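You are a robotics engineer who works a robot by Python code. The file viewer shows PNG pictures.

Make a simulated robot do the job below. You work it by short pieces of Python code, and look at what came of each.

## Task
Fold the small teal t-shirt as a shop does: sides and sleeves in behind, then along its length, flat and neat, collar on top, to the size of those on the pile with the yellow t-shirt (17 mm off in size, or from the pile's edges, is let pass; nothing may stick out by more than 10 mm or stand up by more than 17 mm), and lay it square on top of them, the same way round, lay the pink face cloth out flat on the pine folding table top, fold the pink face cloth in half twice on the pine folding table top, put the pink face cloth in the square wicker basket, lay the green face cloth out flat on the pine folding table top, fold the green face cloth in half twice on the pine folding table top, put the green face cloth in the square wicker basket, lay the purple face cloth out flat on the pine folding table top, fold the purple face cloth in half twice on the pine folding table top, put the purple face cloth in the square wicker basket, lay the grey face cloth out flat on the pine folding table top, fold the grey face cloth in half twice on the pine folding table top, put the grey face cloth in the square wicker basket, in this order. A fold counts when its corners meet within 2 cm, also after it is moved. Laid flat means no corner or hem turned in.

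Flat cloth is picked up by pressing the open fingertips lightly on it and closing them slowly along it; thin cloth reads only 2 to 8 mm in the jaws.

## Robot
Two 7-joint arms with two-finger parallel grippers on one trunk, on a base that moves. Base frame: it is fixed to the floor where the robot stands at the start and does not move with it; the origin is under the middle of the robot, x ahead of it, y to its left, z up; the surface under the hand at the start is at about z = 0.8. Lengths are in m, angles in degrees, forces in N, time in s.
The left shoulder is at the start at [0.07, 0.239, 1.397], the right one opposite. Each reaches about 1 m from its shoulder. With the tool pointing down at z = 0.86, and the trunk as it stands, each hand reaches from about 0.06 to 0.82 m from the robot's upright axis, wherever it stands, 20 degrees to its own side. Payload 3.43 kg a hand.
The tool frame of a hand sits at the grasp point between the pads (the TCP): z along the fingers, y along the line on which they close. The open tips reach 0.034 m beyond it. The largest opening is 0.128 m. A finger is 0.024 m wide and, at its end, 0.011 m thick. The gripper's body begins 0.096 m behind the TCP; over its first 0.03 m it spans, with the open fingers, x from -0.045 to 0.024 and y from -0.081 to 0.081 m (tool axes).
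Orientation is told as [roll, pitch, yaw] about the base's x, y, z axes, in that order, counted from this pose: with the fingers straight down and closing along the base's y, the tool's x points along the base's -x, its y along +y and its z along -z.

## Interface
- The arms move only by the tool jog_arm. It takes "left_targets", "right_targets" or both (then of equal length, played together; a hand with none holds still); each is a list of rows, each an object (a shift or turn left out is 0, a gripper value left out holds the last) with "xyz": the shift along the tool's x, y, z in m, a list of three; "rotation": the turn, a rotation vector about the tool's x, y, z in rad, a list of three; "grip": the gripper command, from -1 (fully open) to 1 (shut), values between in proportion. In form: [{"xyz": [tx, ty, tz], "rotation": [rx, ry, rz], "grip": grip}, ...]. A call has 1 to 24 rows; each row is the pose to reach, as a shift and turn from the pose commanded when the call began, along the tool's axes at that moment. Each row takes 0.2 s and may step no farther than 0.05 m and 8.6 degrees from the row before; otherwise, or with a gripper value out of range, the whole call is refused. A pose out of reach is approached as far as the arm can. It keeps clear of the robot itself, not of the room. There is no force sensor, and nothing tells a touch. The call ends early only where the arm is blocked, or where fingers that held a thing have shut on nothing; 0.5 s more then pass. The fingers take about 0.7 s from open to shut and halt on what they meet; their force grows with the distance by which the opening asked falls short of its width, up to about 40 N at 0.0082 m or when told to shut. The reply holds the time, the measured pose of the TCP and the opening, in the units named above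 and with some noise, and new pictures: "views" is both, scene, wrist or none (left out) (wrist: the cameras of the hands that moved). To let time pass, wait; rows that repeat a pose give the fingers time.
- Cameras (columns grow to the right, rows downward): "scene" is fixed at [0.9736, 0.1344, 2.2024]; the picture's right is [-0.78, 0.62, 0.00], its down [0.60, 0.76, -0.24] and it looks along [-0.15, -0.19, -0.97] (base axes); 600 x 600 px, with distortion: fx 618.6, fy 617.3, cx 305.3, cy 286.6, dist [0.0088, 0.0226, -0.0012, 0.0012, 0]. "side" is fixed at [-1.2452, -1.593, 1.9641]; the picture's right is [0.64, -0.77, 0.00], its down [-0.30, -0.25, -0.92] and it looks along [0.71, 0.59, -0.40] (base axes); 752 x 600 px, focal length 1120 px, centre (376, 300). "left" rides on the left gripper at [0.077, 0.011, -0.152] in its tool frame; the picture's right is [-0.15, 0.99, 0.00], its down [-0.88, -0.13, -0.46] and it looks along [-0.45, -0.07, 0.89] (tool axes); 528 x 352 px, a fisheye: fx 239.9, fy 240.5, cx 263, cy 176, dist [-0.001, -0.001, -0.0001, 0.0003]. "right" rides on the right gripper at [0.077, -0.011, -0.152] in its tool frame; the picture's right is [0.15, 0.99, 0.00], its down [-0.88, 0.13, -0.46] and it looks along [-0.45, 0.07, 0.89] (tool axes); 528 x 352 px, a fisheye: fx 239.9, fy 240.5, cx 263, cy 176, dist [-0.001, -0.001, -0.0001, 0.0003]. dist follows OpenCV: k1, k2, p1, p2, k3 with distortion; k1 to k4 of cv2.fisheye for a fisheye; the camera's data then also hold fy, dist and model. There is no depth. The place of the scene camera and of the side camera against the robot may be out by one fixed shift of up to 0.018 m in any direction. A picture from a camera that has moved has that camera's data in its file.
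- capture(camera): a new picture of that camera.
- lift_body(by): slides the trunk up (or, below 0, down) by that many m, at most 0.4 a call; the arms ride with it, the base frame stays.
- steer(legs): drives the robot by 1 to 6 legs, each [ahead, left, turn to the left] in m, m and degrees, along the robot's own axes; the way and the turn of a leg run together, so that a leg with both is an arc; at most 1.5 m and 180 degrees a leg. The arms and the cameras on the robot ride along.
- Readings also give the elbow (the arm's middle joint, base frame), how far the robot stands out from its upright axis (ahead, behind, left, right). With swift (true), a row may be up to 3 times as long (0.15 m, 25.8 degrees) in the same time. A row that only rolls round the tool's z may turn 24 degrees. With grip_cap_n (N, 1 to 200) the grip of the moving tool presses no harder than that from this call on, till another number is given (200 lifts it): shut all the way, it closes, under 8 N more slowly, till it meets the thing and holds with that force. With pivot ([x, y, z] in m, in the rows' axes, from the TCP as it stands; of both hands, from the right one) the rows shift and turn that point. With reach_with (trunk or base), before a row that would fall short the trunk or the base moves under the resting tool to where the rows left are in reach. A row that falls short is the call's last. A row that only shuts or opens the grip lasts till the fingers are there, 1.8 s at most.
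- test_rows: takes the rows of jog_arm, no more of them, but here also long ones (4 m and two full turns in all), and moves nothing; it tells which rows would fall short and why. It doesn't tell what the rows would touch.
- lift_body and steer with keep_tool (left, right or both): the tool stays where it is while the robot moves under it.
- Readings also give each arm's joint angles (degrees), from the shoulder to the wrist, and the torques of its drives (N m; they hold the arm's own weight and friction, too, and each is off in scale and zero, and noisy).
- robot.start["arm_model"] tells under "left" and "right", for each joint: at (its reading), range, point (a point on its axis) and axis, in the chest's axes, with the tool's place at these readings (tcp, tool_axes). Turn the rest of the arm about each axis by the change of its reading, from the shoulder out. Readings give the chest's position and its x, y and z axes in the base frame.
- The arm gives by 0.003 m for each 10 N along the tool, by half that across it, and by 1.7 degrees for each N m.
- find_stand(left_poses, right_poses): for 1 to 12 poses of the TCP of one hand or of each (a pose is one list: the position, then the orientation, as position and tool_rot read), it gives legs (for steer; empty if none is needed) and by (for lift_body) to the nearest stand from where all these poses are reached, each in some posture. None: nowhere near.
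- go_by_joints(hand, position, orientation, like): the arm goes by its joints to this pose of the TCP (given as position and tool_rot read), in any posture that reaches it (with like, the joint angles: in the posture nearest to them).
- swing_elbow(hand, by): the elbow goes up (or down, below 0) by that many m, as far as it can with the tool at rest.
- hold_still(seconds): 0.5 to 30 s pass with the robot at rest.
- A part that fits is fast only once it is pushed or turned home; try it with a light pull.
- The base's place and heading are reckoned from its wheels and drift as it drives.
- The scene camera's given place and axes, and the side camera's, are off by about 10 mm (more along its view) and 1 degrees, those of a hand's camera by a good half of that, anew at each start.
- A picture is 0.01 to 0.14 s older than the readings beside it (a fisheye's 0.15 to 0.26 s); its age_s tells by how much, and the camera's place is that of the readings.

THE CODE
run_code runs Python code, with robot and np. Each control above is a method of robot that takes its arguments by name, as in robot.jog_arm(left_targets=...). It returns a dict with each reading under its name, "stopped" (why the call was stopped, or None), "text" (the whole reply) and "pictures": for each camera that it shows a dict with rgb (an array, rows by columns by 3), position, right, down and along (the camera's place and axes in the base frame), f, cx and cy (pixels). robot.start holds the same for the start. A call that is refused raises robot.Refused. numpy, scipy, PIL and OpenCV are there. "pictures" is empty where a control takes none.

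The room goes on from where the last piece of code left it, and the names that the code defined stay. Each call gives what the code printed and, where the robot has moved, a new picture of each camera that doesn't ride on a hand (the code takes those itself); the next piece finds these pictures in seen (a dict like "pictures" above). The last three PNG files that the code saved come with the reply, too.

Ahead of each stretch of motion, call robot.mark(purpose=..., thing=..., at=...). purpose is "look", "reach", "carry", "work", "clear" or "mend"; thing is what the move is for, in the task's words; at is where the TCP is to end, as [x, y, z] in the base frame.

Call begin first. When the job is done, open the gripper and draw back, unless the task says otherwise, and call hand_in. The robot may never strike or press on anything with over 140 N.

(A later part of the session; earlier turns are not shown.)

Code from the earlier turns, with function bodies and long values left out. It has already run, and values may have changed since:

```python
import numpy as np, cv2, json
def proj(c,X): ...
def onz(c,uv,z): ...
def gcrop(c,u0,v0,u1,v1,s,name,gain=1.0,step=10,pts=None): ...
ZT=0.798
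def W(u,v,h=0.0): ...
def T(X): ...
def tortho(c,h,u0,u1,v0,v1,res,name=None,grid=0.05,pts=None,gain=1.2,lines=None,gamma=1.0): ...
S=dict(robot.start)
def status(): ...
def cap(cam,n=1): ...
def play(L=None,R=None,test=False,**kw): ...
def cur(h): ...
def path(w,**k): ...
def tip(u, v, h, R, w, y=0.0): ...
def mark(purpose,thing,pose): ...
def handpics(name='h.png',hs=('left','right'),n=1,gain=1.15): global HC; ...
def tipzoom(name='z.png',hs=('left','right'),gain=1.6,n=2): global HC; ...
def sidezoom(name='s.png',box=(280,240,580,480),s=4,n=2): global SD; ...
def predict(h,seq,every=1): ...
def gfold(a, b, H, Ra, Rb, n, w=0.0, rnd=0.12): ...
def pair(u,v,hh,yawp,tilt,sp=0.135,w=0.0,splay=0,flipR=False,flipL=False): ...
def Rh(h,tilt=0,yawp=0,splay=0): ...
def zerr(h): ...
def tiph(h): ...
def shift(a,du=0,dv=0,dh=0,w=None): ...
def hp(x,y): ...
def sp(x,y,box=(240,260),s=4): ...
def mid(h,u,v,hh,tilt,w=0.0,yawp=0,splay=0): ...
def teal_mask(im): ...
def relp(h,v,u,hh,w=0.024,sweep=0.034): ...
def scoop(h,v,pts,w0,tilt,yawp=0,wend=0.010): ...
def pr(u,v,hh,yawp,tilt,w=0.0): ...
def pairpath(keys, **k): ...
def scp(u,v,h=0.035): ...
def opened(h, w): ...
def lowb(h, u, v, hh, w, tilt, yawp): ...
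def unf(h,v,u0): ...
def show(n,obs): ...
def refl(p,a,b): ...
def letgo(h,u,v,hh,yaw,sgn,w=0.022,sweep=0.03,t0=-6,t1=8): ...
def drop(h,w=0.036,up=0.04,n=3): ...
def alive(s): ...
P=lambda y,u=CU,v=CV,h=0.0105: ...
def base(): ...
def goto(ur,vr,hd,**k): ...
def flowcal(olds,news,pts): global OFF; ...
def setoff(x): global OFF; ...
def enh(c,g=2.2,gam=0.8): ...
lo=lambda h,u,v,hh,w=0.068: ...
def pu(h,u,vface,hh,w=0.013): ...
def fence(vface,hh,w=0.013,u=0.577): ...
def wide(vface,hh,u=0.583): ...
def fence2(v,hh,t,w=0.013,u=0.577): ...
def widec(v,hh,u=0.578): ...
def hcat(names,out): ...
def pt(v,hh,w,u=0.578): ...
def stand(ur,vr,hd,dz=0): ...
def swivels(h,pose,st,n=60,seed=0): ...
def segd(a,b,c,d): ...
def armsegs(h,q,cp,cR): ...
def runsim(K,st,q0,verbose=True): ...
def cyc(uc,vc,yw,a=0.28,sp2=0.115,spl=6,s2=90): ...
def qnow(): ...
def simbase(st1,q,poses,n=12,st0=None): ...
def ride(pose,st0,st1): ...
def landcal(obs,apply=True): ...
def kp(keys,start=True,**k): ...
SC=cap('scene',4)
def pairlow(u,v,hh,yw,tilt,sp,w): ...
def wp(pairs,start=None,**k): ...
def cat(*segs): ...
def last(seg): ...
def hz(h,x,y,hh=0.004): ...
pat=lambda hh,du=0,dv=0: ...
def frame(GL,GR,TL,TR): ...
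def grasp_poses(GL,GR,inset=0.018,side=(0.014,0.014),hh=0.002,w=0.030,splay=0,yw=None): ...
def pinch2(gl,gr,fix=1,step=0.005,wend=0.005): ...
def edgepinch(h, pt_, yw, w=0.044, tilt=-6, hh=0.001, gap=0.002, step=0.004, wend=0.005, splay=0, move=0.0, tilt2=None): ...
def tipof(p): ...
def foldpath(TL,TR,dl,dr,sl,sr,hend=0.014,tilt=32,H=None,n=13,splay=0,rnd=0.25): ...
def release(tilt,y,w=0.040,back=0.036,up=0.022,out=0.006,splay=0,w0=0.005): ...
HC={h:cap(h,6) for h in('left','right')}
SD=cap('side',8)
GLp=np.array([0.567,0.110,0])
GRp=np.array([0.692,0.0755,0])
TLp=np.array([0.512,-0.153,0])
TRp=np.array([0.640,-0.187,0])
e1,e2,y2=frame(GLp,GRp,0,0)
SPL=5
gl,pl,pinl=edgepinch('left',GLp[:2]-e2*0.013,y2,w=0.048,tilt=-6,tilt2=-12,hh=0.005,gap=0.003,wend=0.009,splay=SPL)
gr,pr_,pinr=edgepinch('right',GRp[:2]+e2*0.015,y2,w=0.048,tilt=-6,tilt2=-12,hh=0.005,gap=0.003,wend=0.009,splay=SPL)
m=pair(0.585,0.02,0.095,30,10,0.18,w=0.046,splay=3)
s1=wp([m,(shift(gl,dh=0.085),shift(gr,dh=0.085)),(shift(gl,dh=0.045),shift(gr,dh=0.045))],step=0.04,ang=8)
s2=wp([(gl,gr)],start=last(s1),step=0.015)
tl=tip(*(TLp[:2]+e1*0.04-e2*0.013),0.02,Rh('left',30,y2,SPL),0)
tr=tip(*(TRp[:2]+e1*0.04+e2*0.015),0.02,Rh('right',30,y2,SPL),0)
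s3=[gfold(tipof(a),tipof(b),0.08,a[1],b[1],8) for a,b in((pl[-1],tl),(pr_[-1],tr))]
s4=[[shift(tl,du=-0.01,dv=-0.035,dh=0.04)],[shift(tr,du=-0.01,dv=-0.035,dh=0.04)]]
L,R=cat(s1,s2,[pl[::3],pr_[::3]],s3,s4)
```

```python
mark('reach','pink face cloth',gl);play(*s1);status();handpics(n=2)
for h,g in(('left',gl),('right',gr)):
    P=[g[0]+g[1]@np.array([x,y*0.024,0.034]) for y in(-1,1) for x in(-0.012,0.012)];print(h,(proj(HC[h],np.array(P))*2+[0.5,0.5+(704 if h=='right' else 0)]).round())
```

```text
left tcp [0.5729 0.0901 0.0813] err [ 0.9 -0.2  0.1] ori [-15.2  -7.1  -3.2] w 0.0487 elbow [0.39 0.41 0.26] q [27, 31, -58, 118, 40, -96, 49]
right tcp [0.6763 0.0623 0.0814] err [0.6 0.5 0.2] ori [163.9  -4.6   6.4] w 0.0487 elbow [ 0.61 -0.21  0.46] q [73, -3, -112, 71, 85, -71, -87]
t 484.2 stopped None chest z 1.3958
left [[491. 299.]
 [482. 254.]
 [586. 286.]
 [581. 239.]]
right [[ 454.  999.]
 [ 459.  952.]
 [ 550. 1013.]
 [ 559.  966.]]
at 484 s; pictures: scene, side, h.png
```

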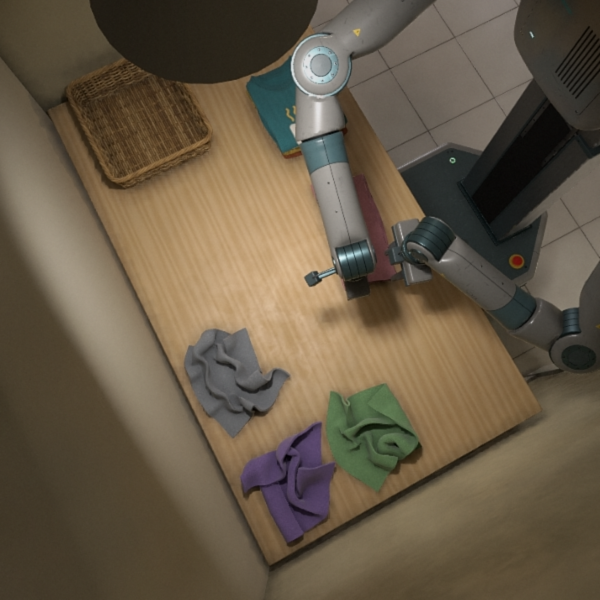

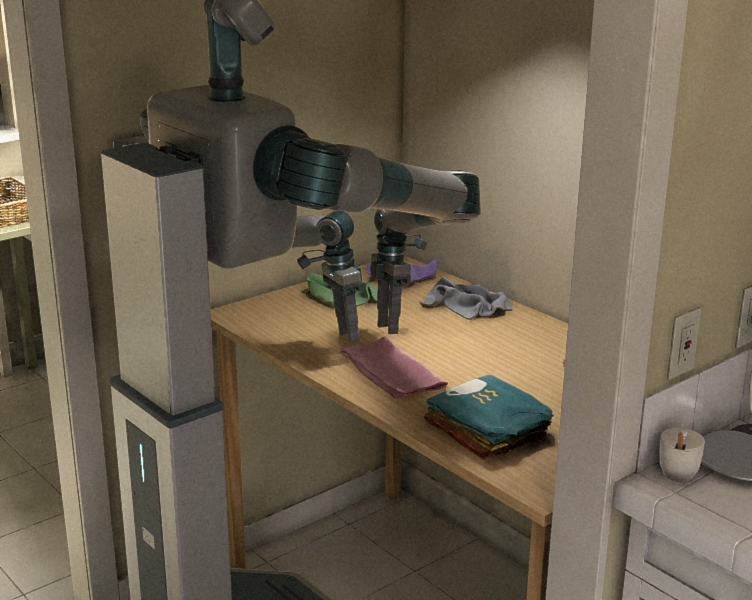

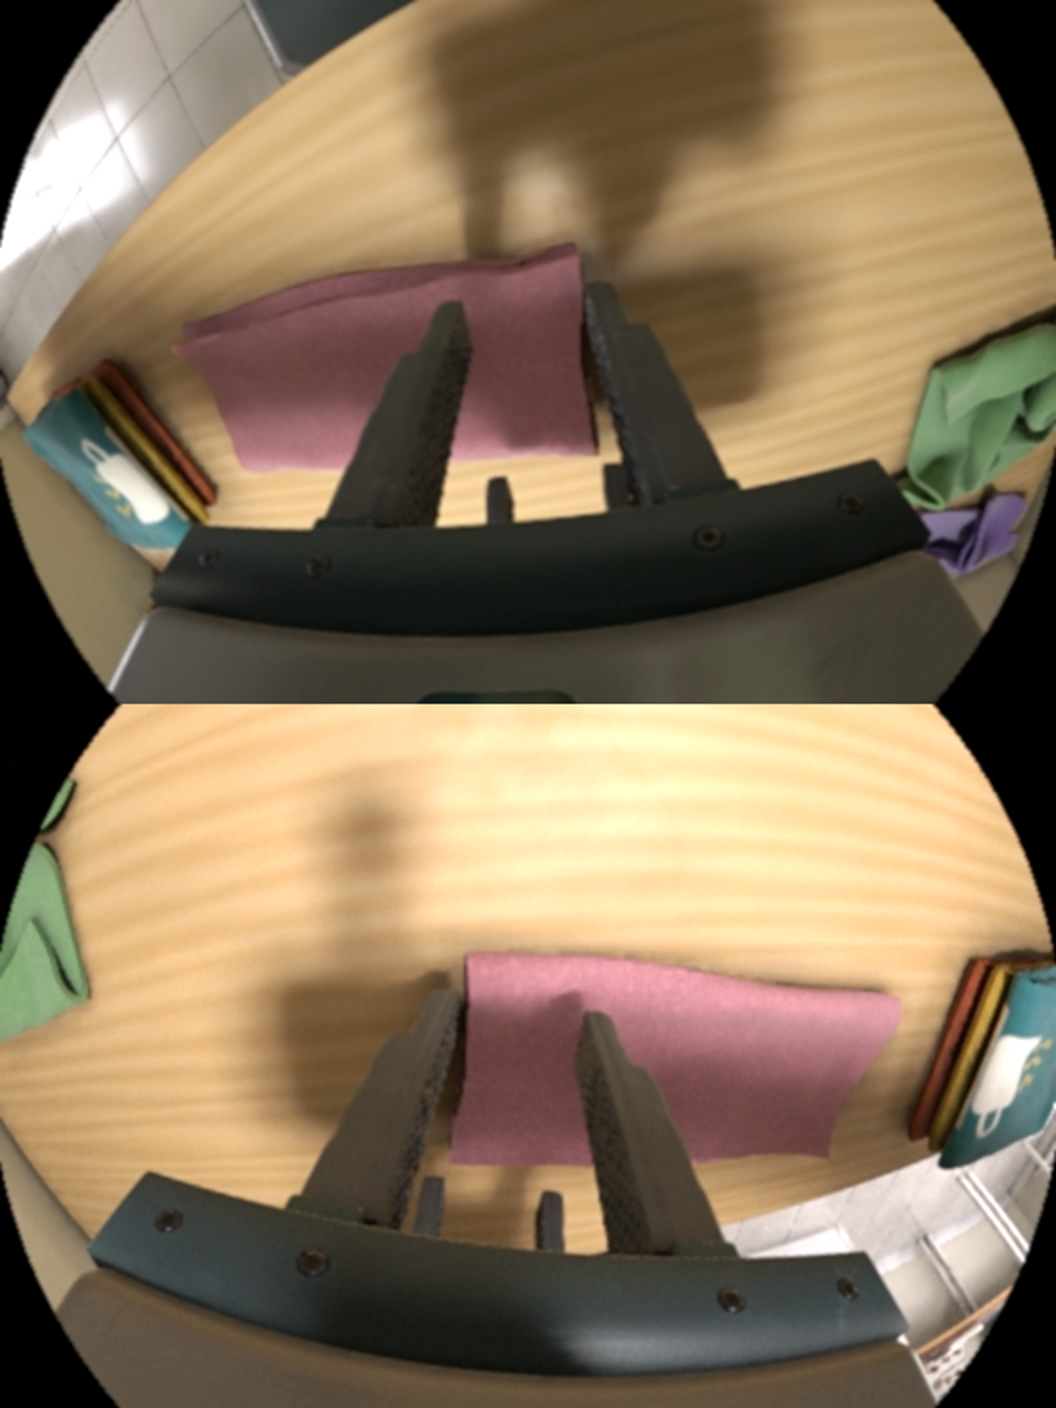

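```python
gl,pl,pinl=edgepinch('left',GLp[:2]-e2*0.0175,y2,w=0.048,tilt=-6,tilt2=-12,hh=0.005,gap=0.003,wend=0.009,splay=SPL)
gr,pr_,pinr=edgepinch('right',GRp[:2]+e2*0.011,y2,w=0.048,tilt=-6,tilt2=-12,hh=0.005,gap=0.002,wend=0.009,splay=SPL)
s2=wp([(shift(gl,dh=0.012),shift(gr,dh=0.012))],step=0.02);s2=cat(s2,[[shift(gl,dh=0.003),gl],[shift(gr,dh=0.003),gr]])
L,R=cat(s2,[pl[:-2],pr_[:-2]]);r=play(L,R,test=True)
if 'every row is in reach' in r['text']:
    play(L,R);print([(S[h+'_width'],round(tiph(h),4),round(zerr(h),4)) for h in('left','right')]);tipzoom(gain=1.4)
```

```text
test 13 rows: every row is in reach
[(0.0159, 0.0078, 0.0044), (0.0159, 0.0072, 0.0038)]
at 487 s; pictures: scene, side, z.png
```

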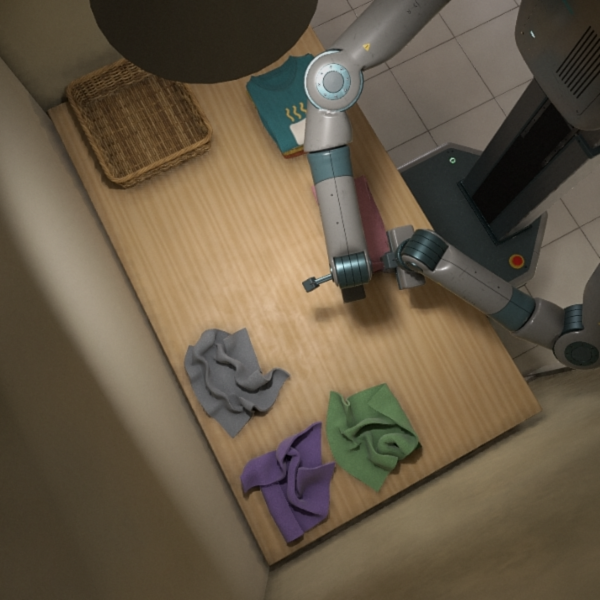

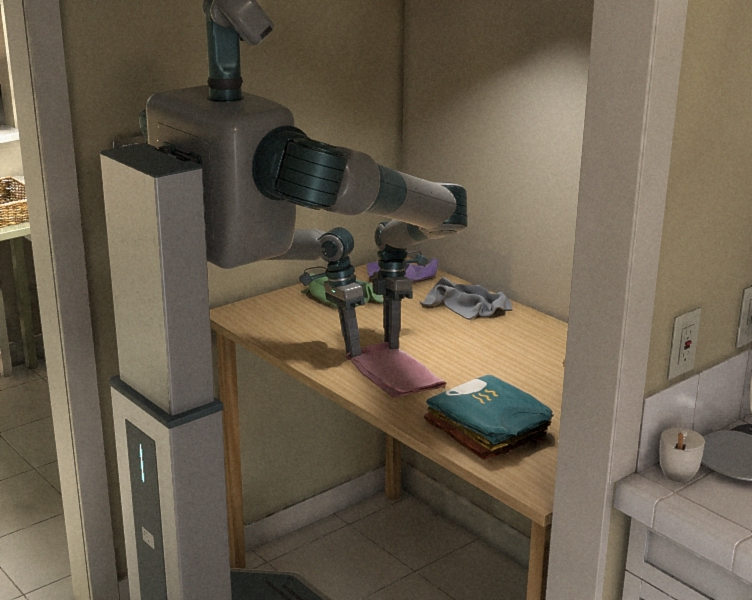

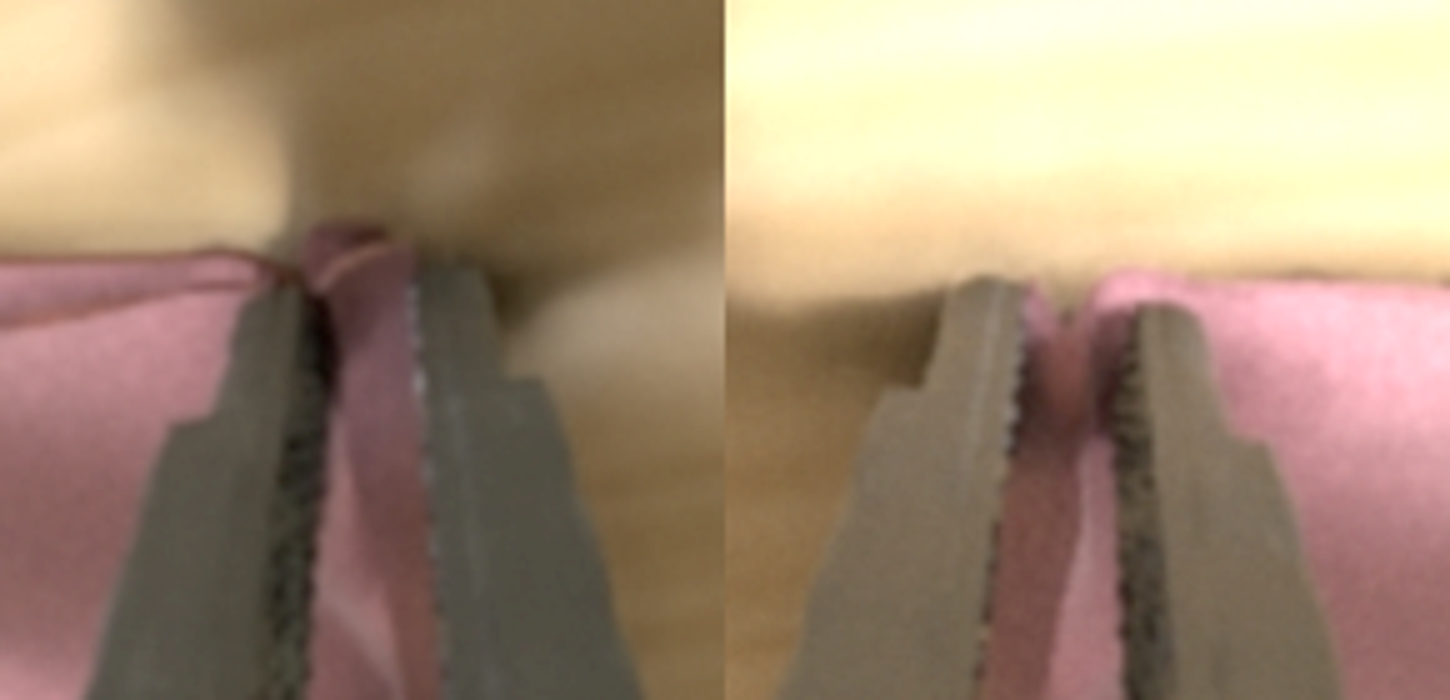

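```python
play(pl[-2:]+[shift(pl[-1],dh=0.0005),shift(pl[-1],dh=0.016)],pr_[-2:]+[shift(pr_[-1],dh=0.0005),shift(pr_[-1],dh=0.016)]);status();handpics(n=3,gain=1.3);sidezoom(box=(330,320,470,410),s=7,n=4)
```

```text
left tcp [0.5727 0.0735 0.0534] err [ 0.6 -0.3  0.2] ori [-14.7 -13.   -1.7] w 0.0043 elbow [0.38 0.41 0.26] q [24, 31, -57, 114, 42, -87, 47]
right tcp [0.676  0.0447 0.0537] err [0.9 0.4 0.5] ori [163.3 -10.2   8.2] w 0.0041 elbow [ 0.6  -0.19  0.45] q [71, -6, -114, 64, 86, -74, -90]
t 488.9 stopped None chest z 1.3953
at 489 s; pictures: scene, side, h.png, s.png
```

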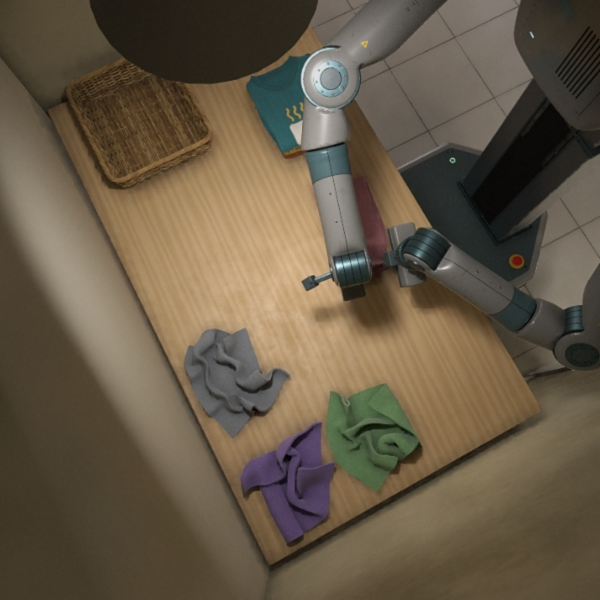

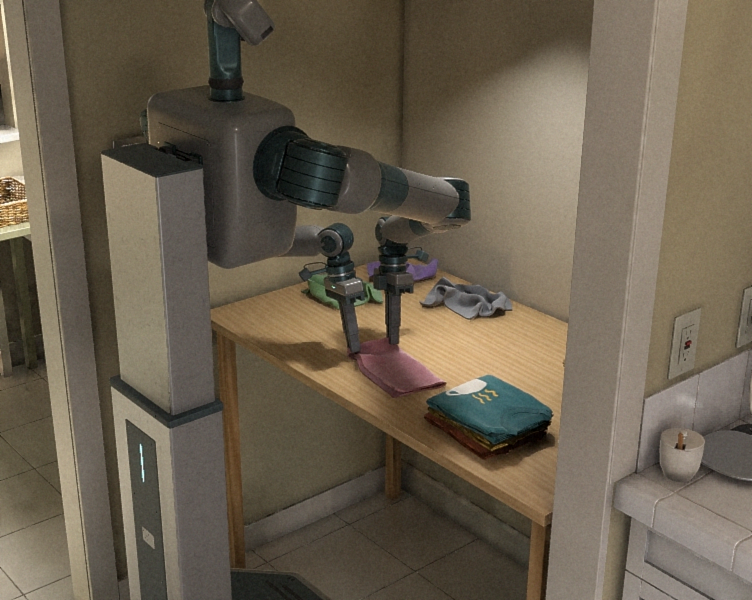

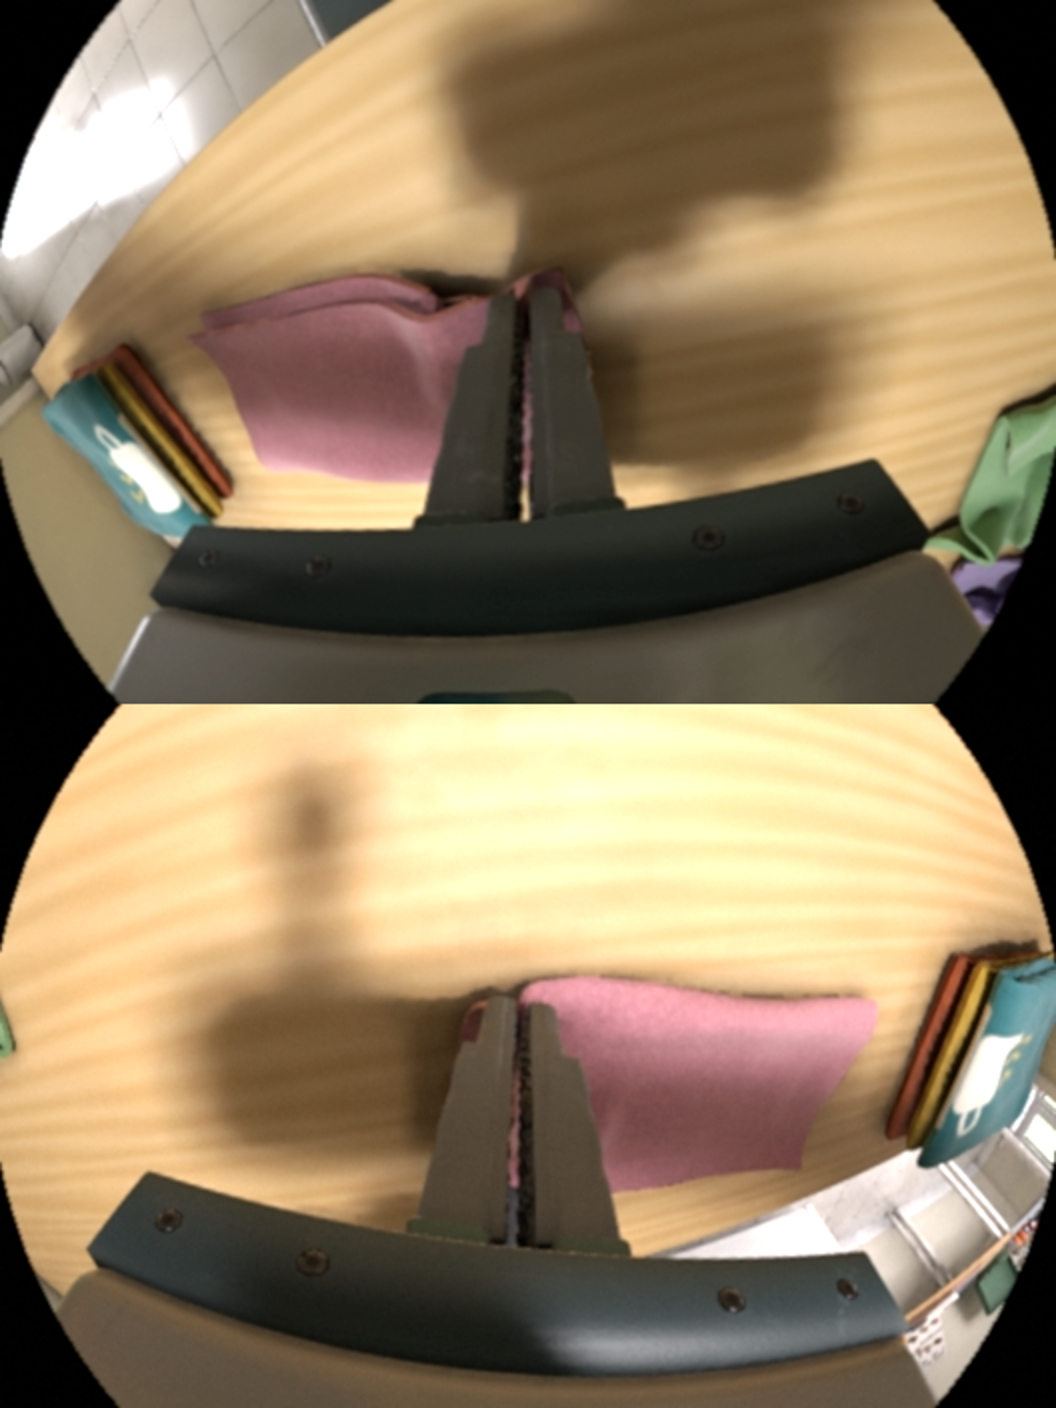

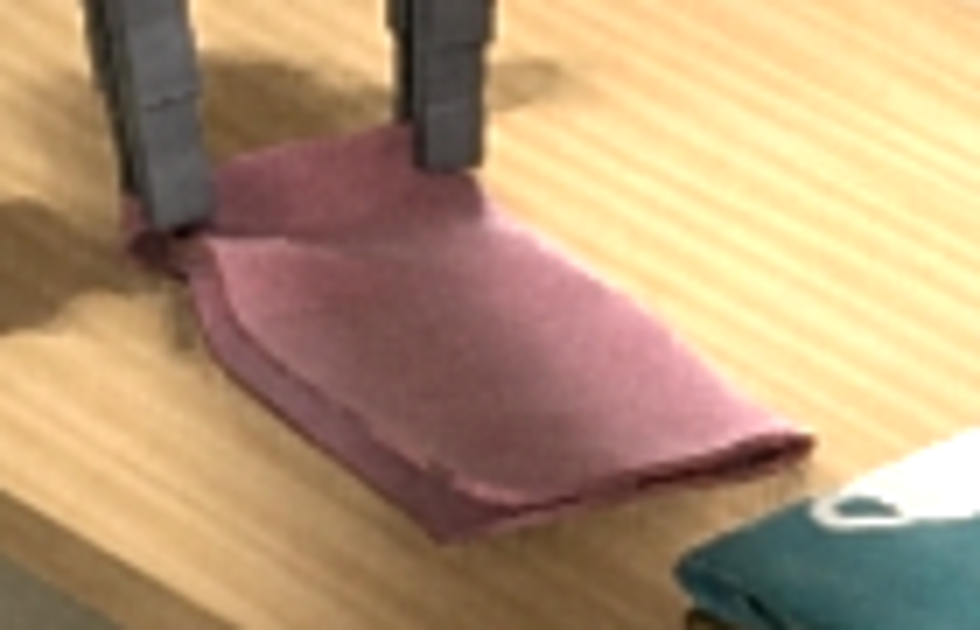

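```python
SD=cap('side',12);HC={h:cap(h,8) for h in('left','right')}
P=np.array([W(0.567,0.110,0.004),W(0.562,0.085,0.004),W(0.556,0.06,0.004),W(0.55,0.03,0.004)])
gcrop(SD,338,335,388,378,20,'s.png',2.0,5,pts=proj(SD,P))
gcrop(HC['left'],190,120,310,190,9,'b.png',2.3,10,pts=proj(HC['left'],P))
gcrop(HC['right'],215,125,305,200,11,'a.png',1.8,10)
```

```text
at 489 s; pictures: s.png, b.png, a.png
```

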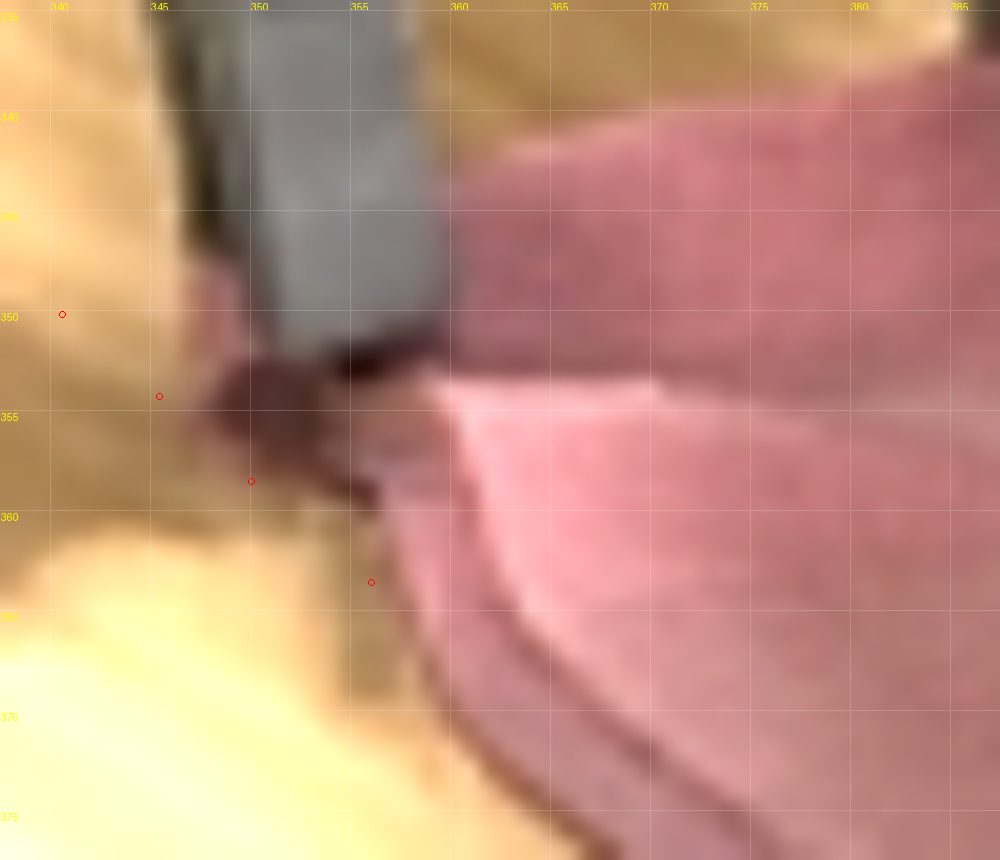

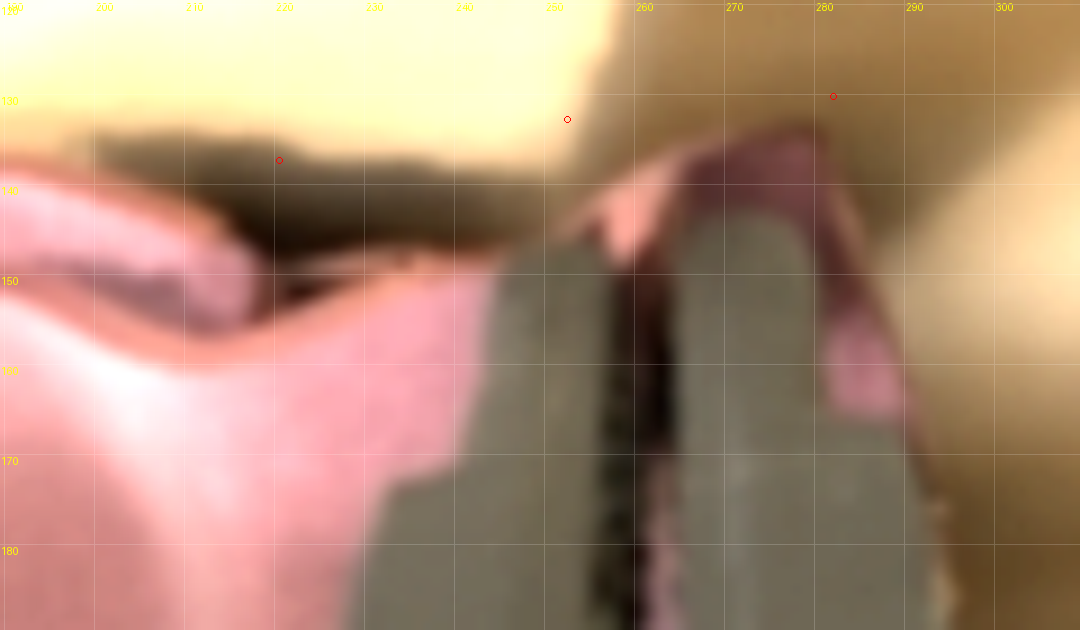

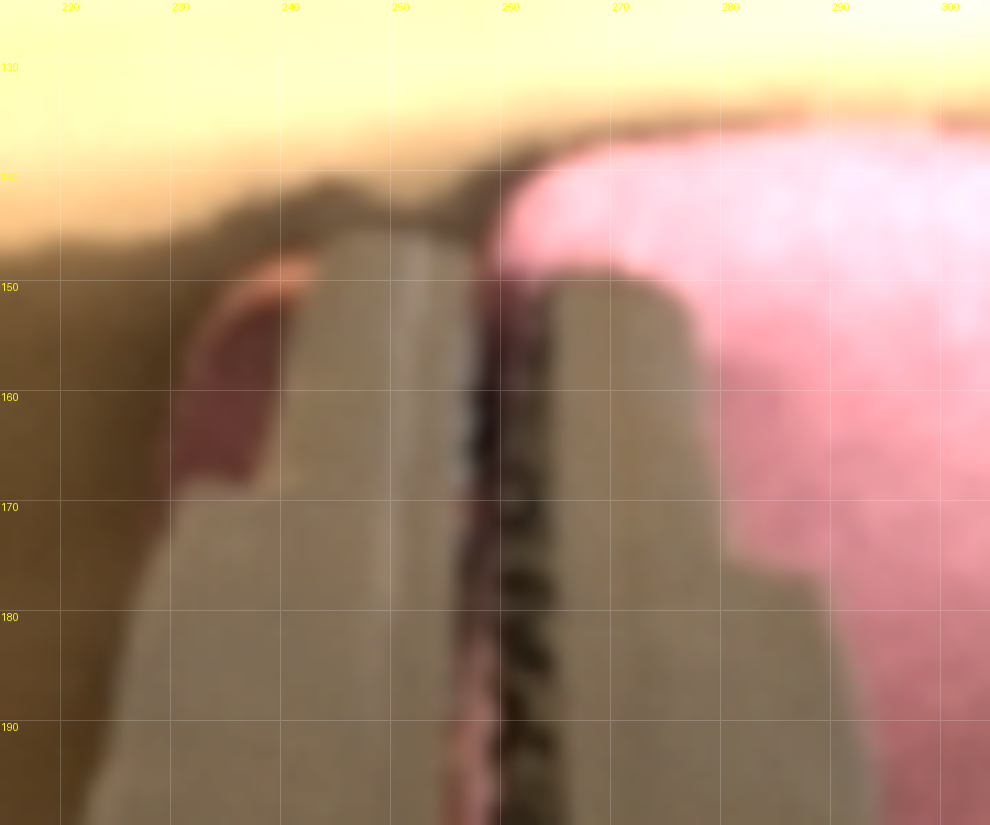

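```python
def at(h,q,hh,w,tilt,yw,splay=SPL): return tip(q[0],q[1],hh,Rh(h,tilt,yw,splay),w)
seq=[]
for h,pin in(('left',pinl),('right',pinr)):
    s=[at(h,pin+e1*0.010,0.014,0.0,-10,y2),at(h,pin+e1*0.014,0.012,0.016,-8,y2),at(h,pin+e1*0.022,0.012,0.036,-5,y2),at(h,pin+e1*0.030,0.012,0.056,-3,y2),at(h,pin+e1*0.033,0.014,0.066,-2,y2),at(h,pin+e1*0.033,0.028,0.072,0,y2)]
    s+=path([s[-1],at(h,pin+e1*0.03,0.065,0.076,0,y2),at(h,pin-e1*0.05,0.075,0.08,0,y2)],step=0.035)
    seq.append(s)
r=play(*seq,test=True)
if 'every row is in reach' in r['text']:
    mark('mend','pink face cloth',seq[0][-1]);play(*seq);status();handpics(n=3,gain=1.3);sidezoom(box=(330,320,470,410),s=7,n=4)
```

```text
test 11 rows: every row is in reach
left tcp [0.5563 0.0137 0.1095] err [ 0.5 -0.9  0.6] ori [-15.2  -1.6  -4.8] w 0.0789 elbow [0.46 0.34 0.27] q [36, 21, -70, 119, 38, -105, 64]
right tcp [ 0.6595 -0.0153  0.1088] err [ 0.8 -0.4 -0.1] ori [164.8   1.3   4.8] w 0.0792 elbow [ 0.62 -0.32  0.49] q [77, 12, -112, 92, 80, -66, -82]
t 491.8 stopped None chest z 1.3947
at 492 s; pictures: scene, side, h.png, s.png
```

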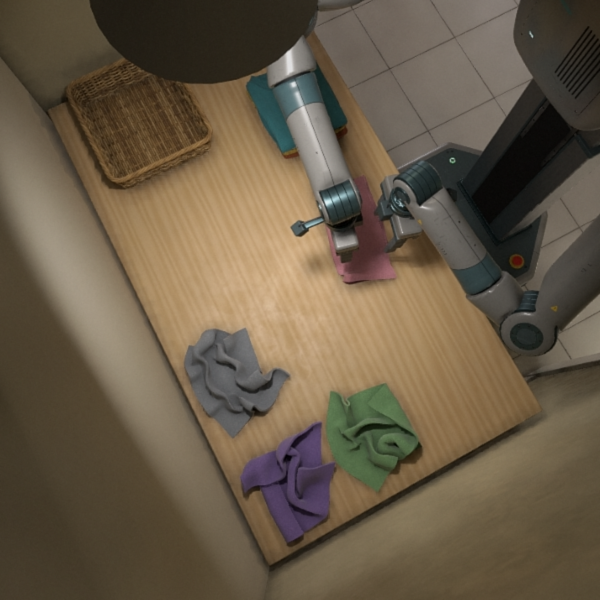

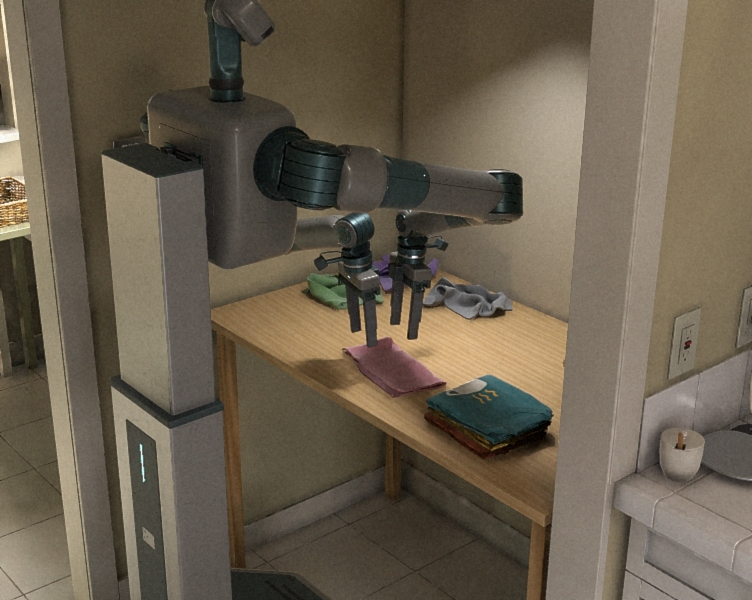

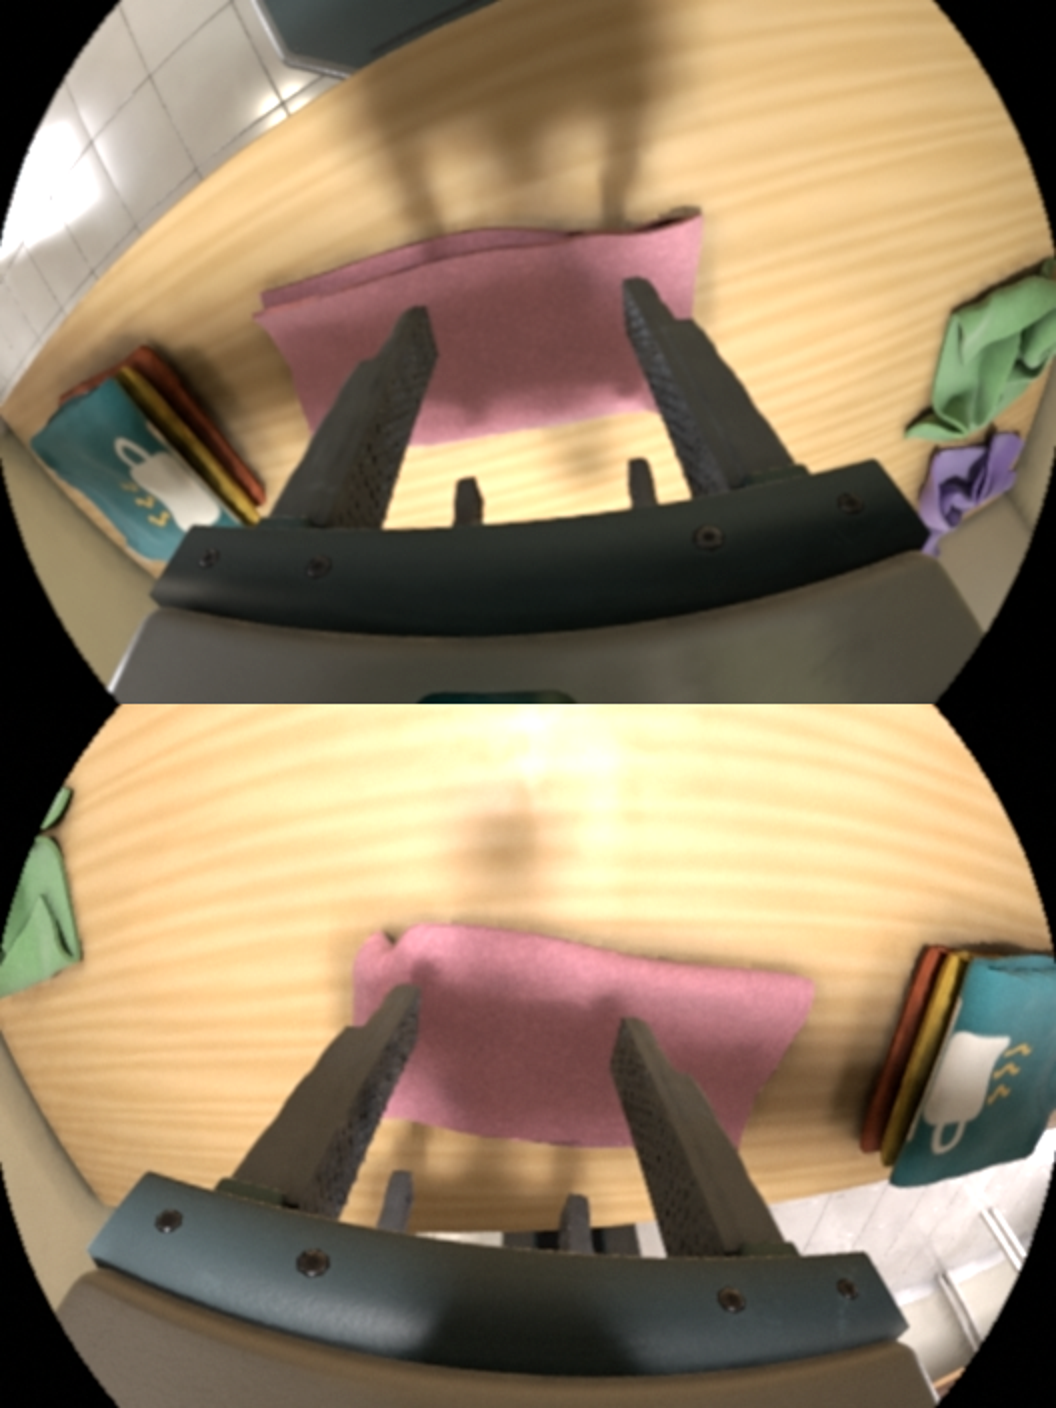

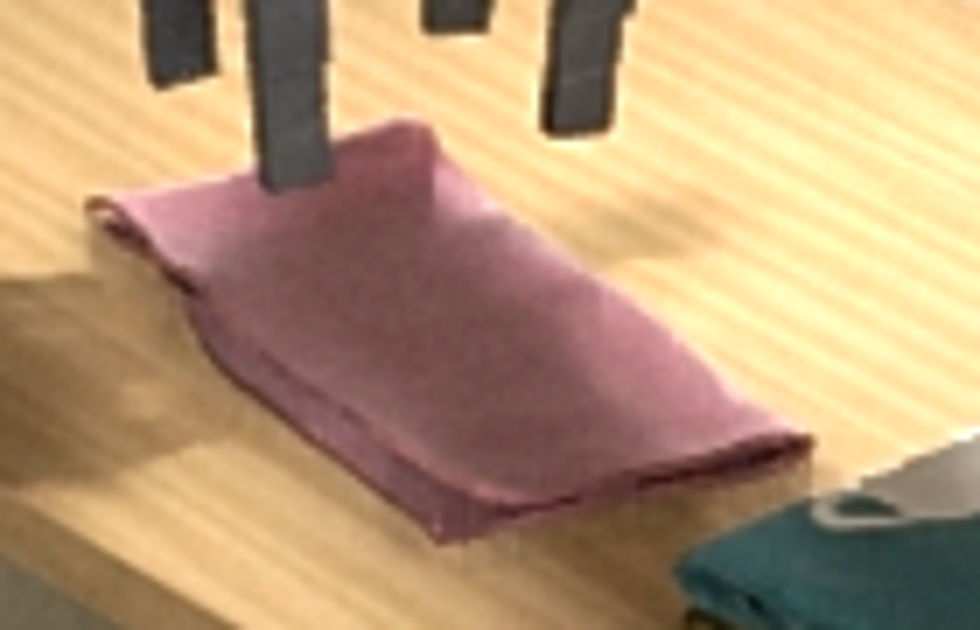

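```python
HC={h:cap(h,6) for h in('left','right')};SC=cap('scene',5);SD=cap('side',6)
tortho(HC['right'],0.008,0.50,0.72,-0.21,0.13,0.0003,'a.png',grid=0.02,gain=1.3)
tortho(HC['left'],0.008,0.50,0.72,-0.21,0.13,0.0003,'b.png',grid=0.02,gain=1.5)
tortho(SC,0.008,0.50,0.72,-0.21,0.13,0.0003,'s.png',grid=0.02,gain=1.5)
show('kink',[(HC['right'],hp(392,950)),(SD,sp(425,125,(330,320),7))])
```

```text
kink [0.6761 0.0475 0.0257] [0.0049 0.0049]
at 492 s; pictures: a.png, b.png, s.png
```

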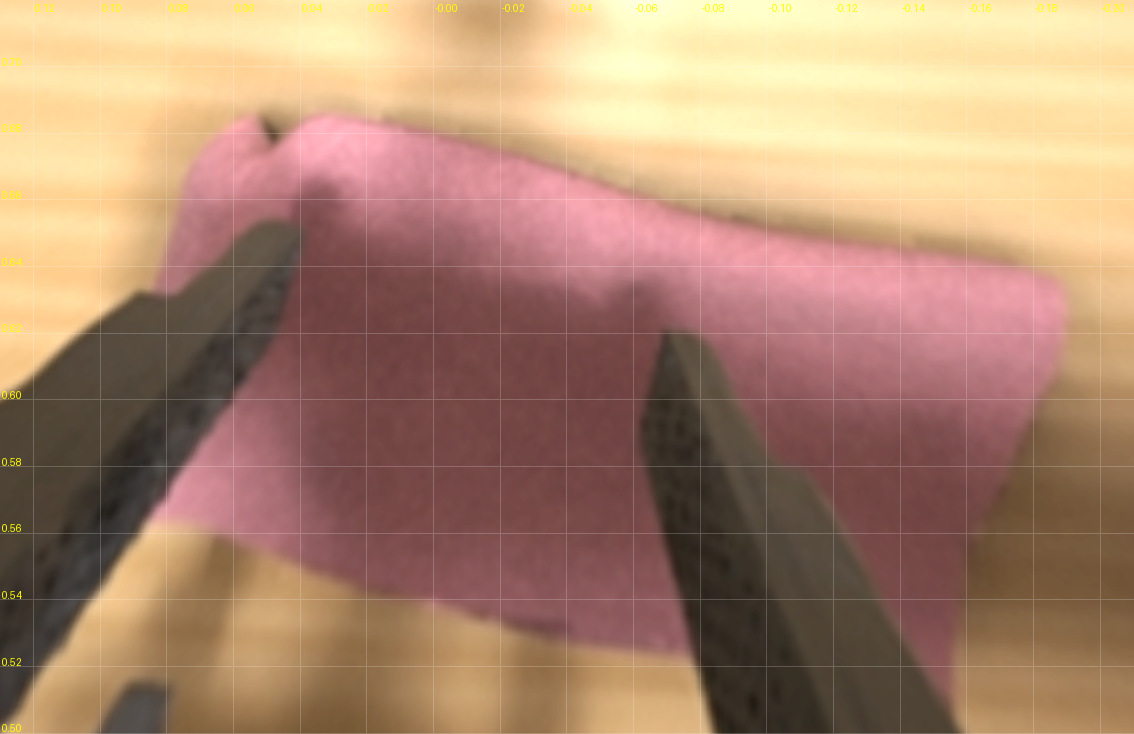

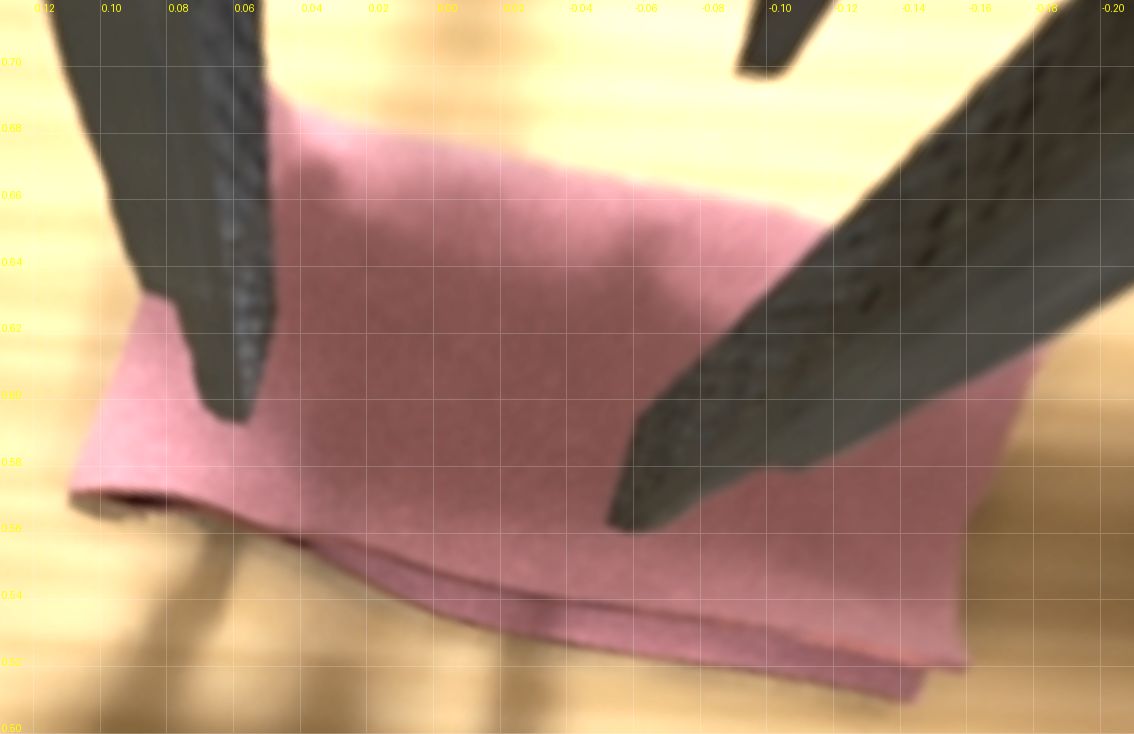

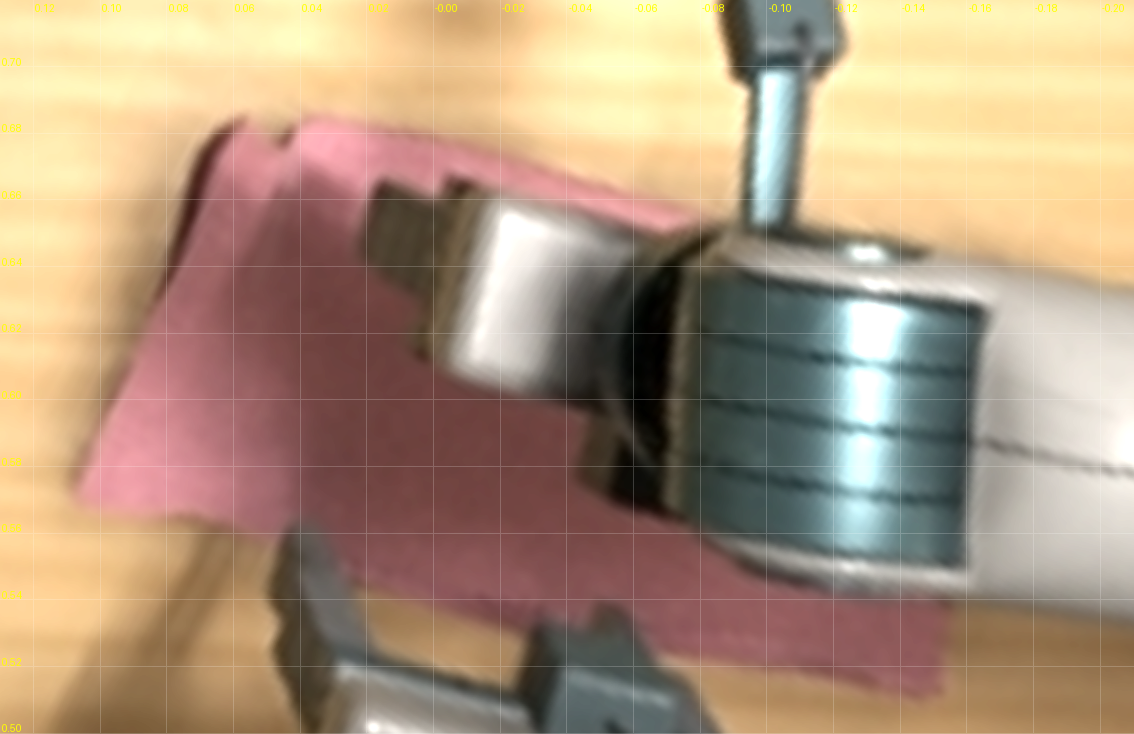

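```python
yS=76.0;eS=np.array([np.cos(np.radians(yS)),np.sin(np.radians(yS))])
pin=np.array([0.673,0.050])-eS*0.070
def st(hh,w): q=pin+eS*w/2;return tip(q[0],q[1],hh,Rh('right',0,yS,3),w)
R=path([cur('right'),st(0.05,0.072),st(0.014,0.070)],step=0.025)+[st(0.008,0.070),st(0.0055,0.070)]+[st(0.0055,w) for w in(0.074,0.079,0.084,0.089,0.089)]+[st(0.016,0.089),st(0.04,0.089),st(0.06,0.085)]
r=play(None,R,test=True)
if 'every row is in reach' in r['text']:
    mark('mend','pink face cloth',st(0.006,0.089));play(None,R);status();handpics(n=3,gain=1.3);sidezoom(box=(330,320,470,410),s=7,n=4)
    tortho(HC['right'],0.008,0.50,0.72,-0.21,0.13,0.0003,'a.png',grid=0.02,gain=1.3)
```

```text
test 14 rows: every row is in reach
left tcp [0.5564 0.0139 0.1092] err [ 0.7 -0.7  0.3] ori [-15.2  -1.7  -4.8] w 0.0789 elbow [0.46 0.34 0.27] q [36, 21, -70, 118, 38, -105, 64]
right tcp [0.6689 0.0227 0.0941] err [ 0.9 -0.2  0.1] ori [165.9   0.9   3.1] w 0.0841 elbow [ 0.62 -0.28  0.47] q [75, 6, -112, 86, 79, -66, -82]
t 495.3 stopped None chest z 1.3955
at 495 s; pictures: scene, side, h.png, s.png, a.png
```

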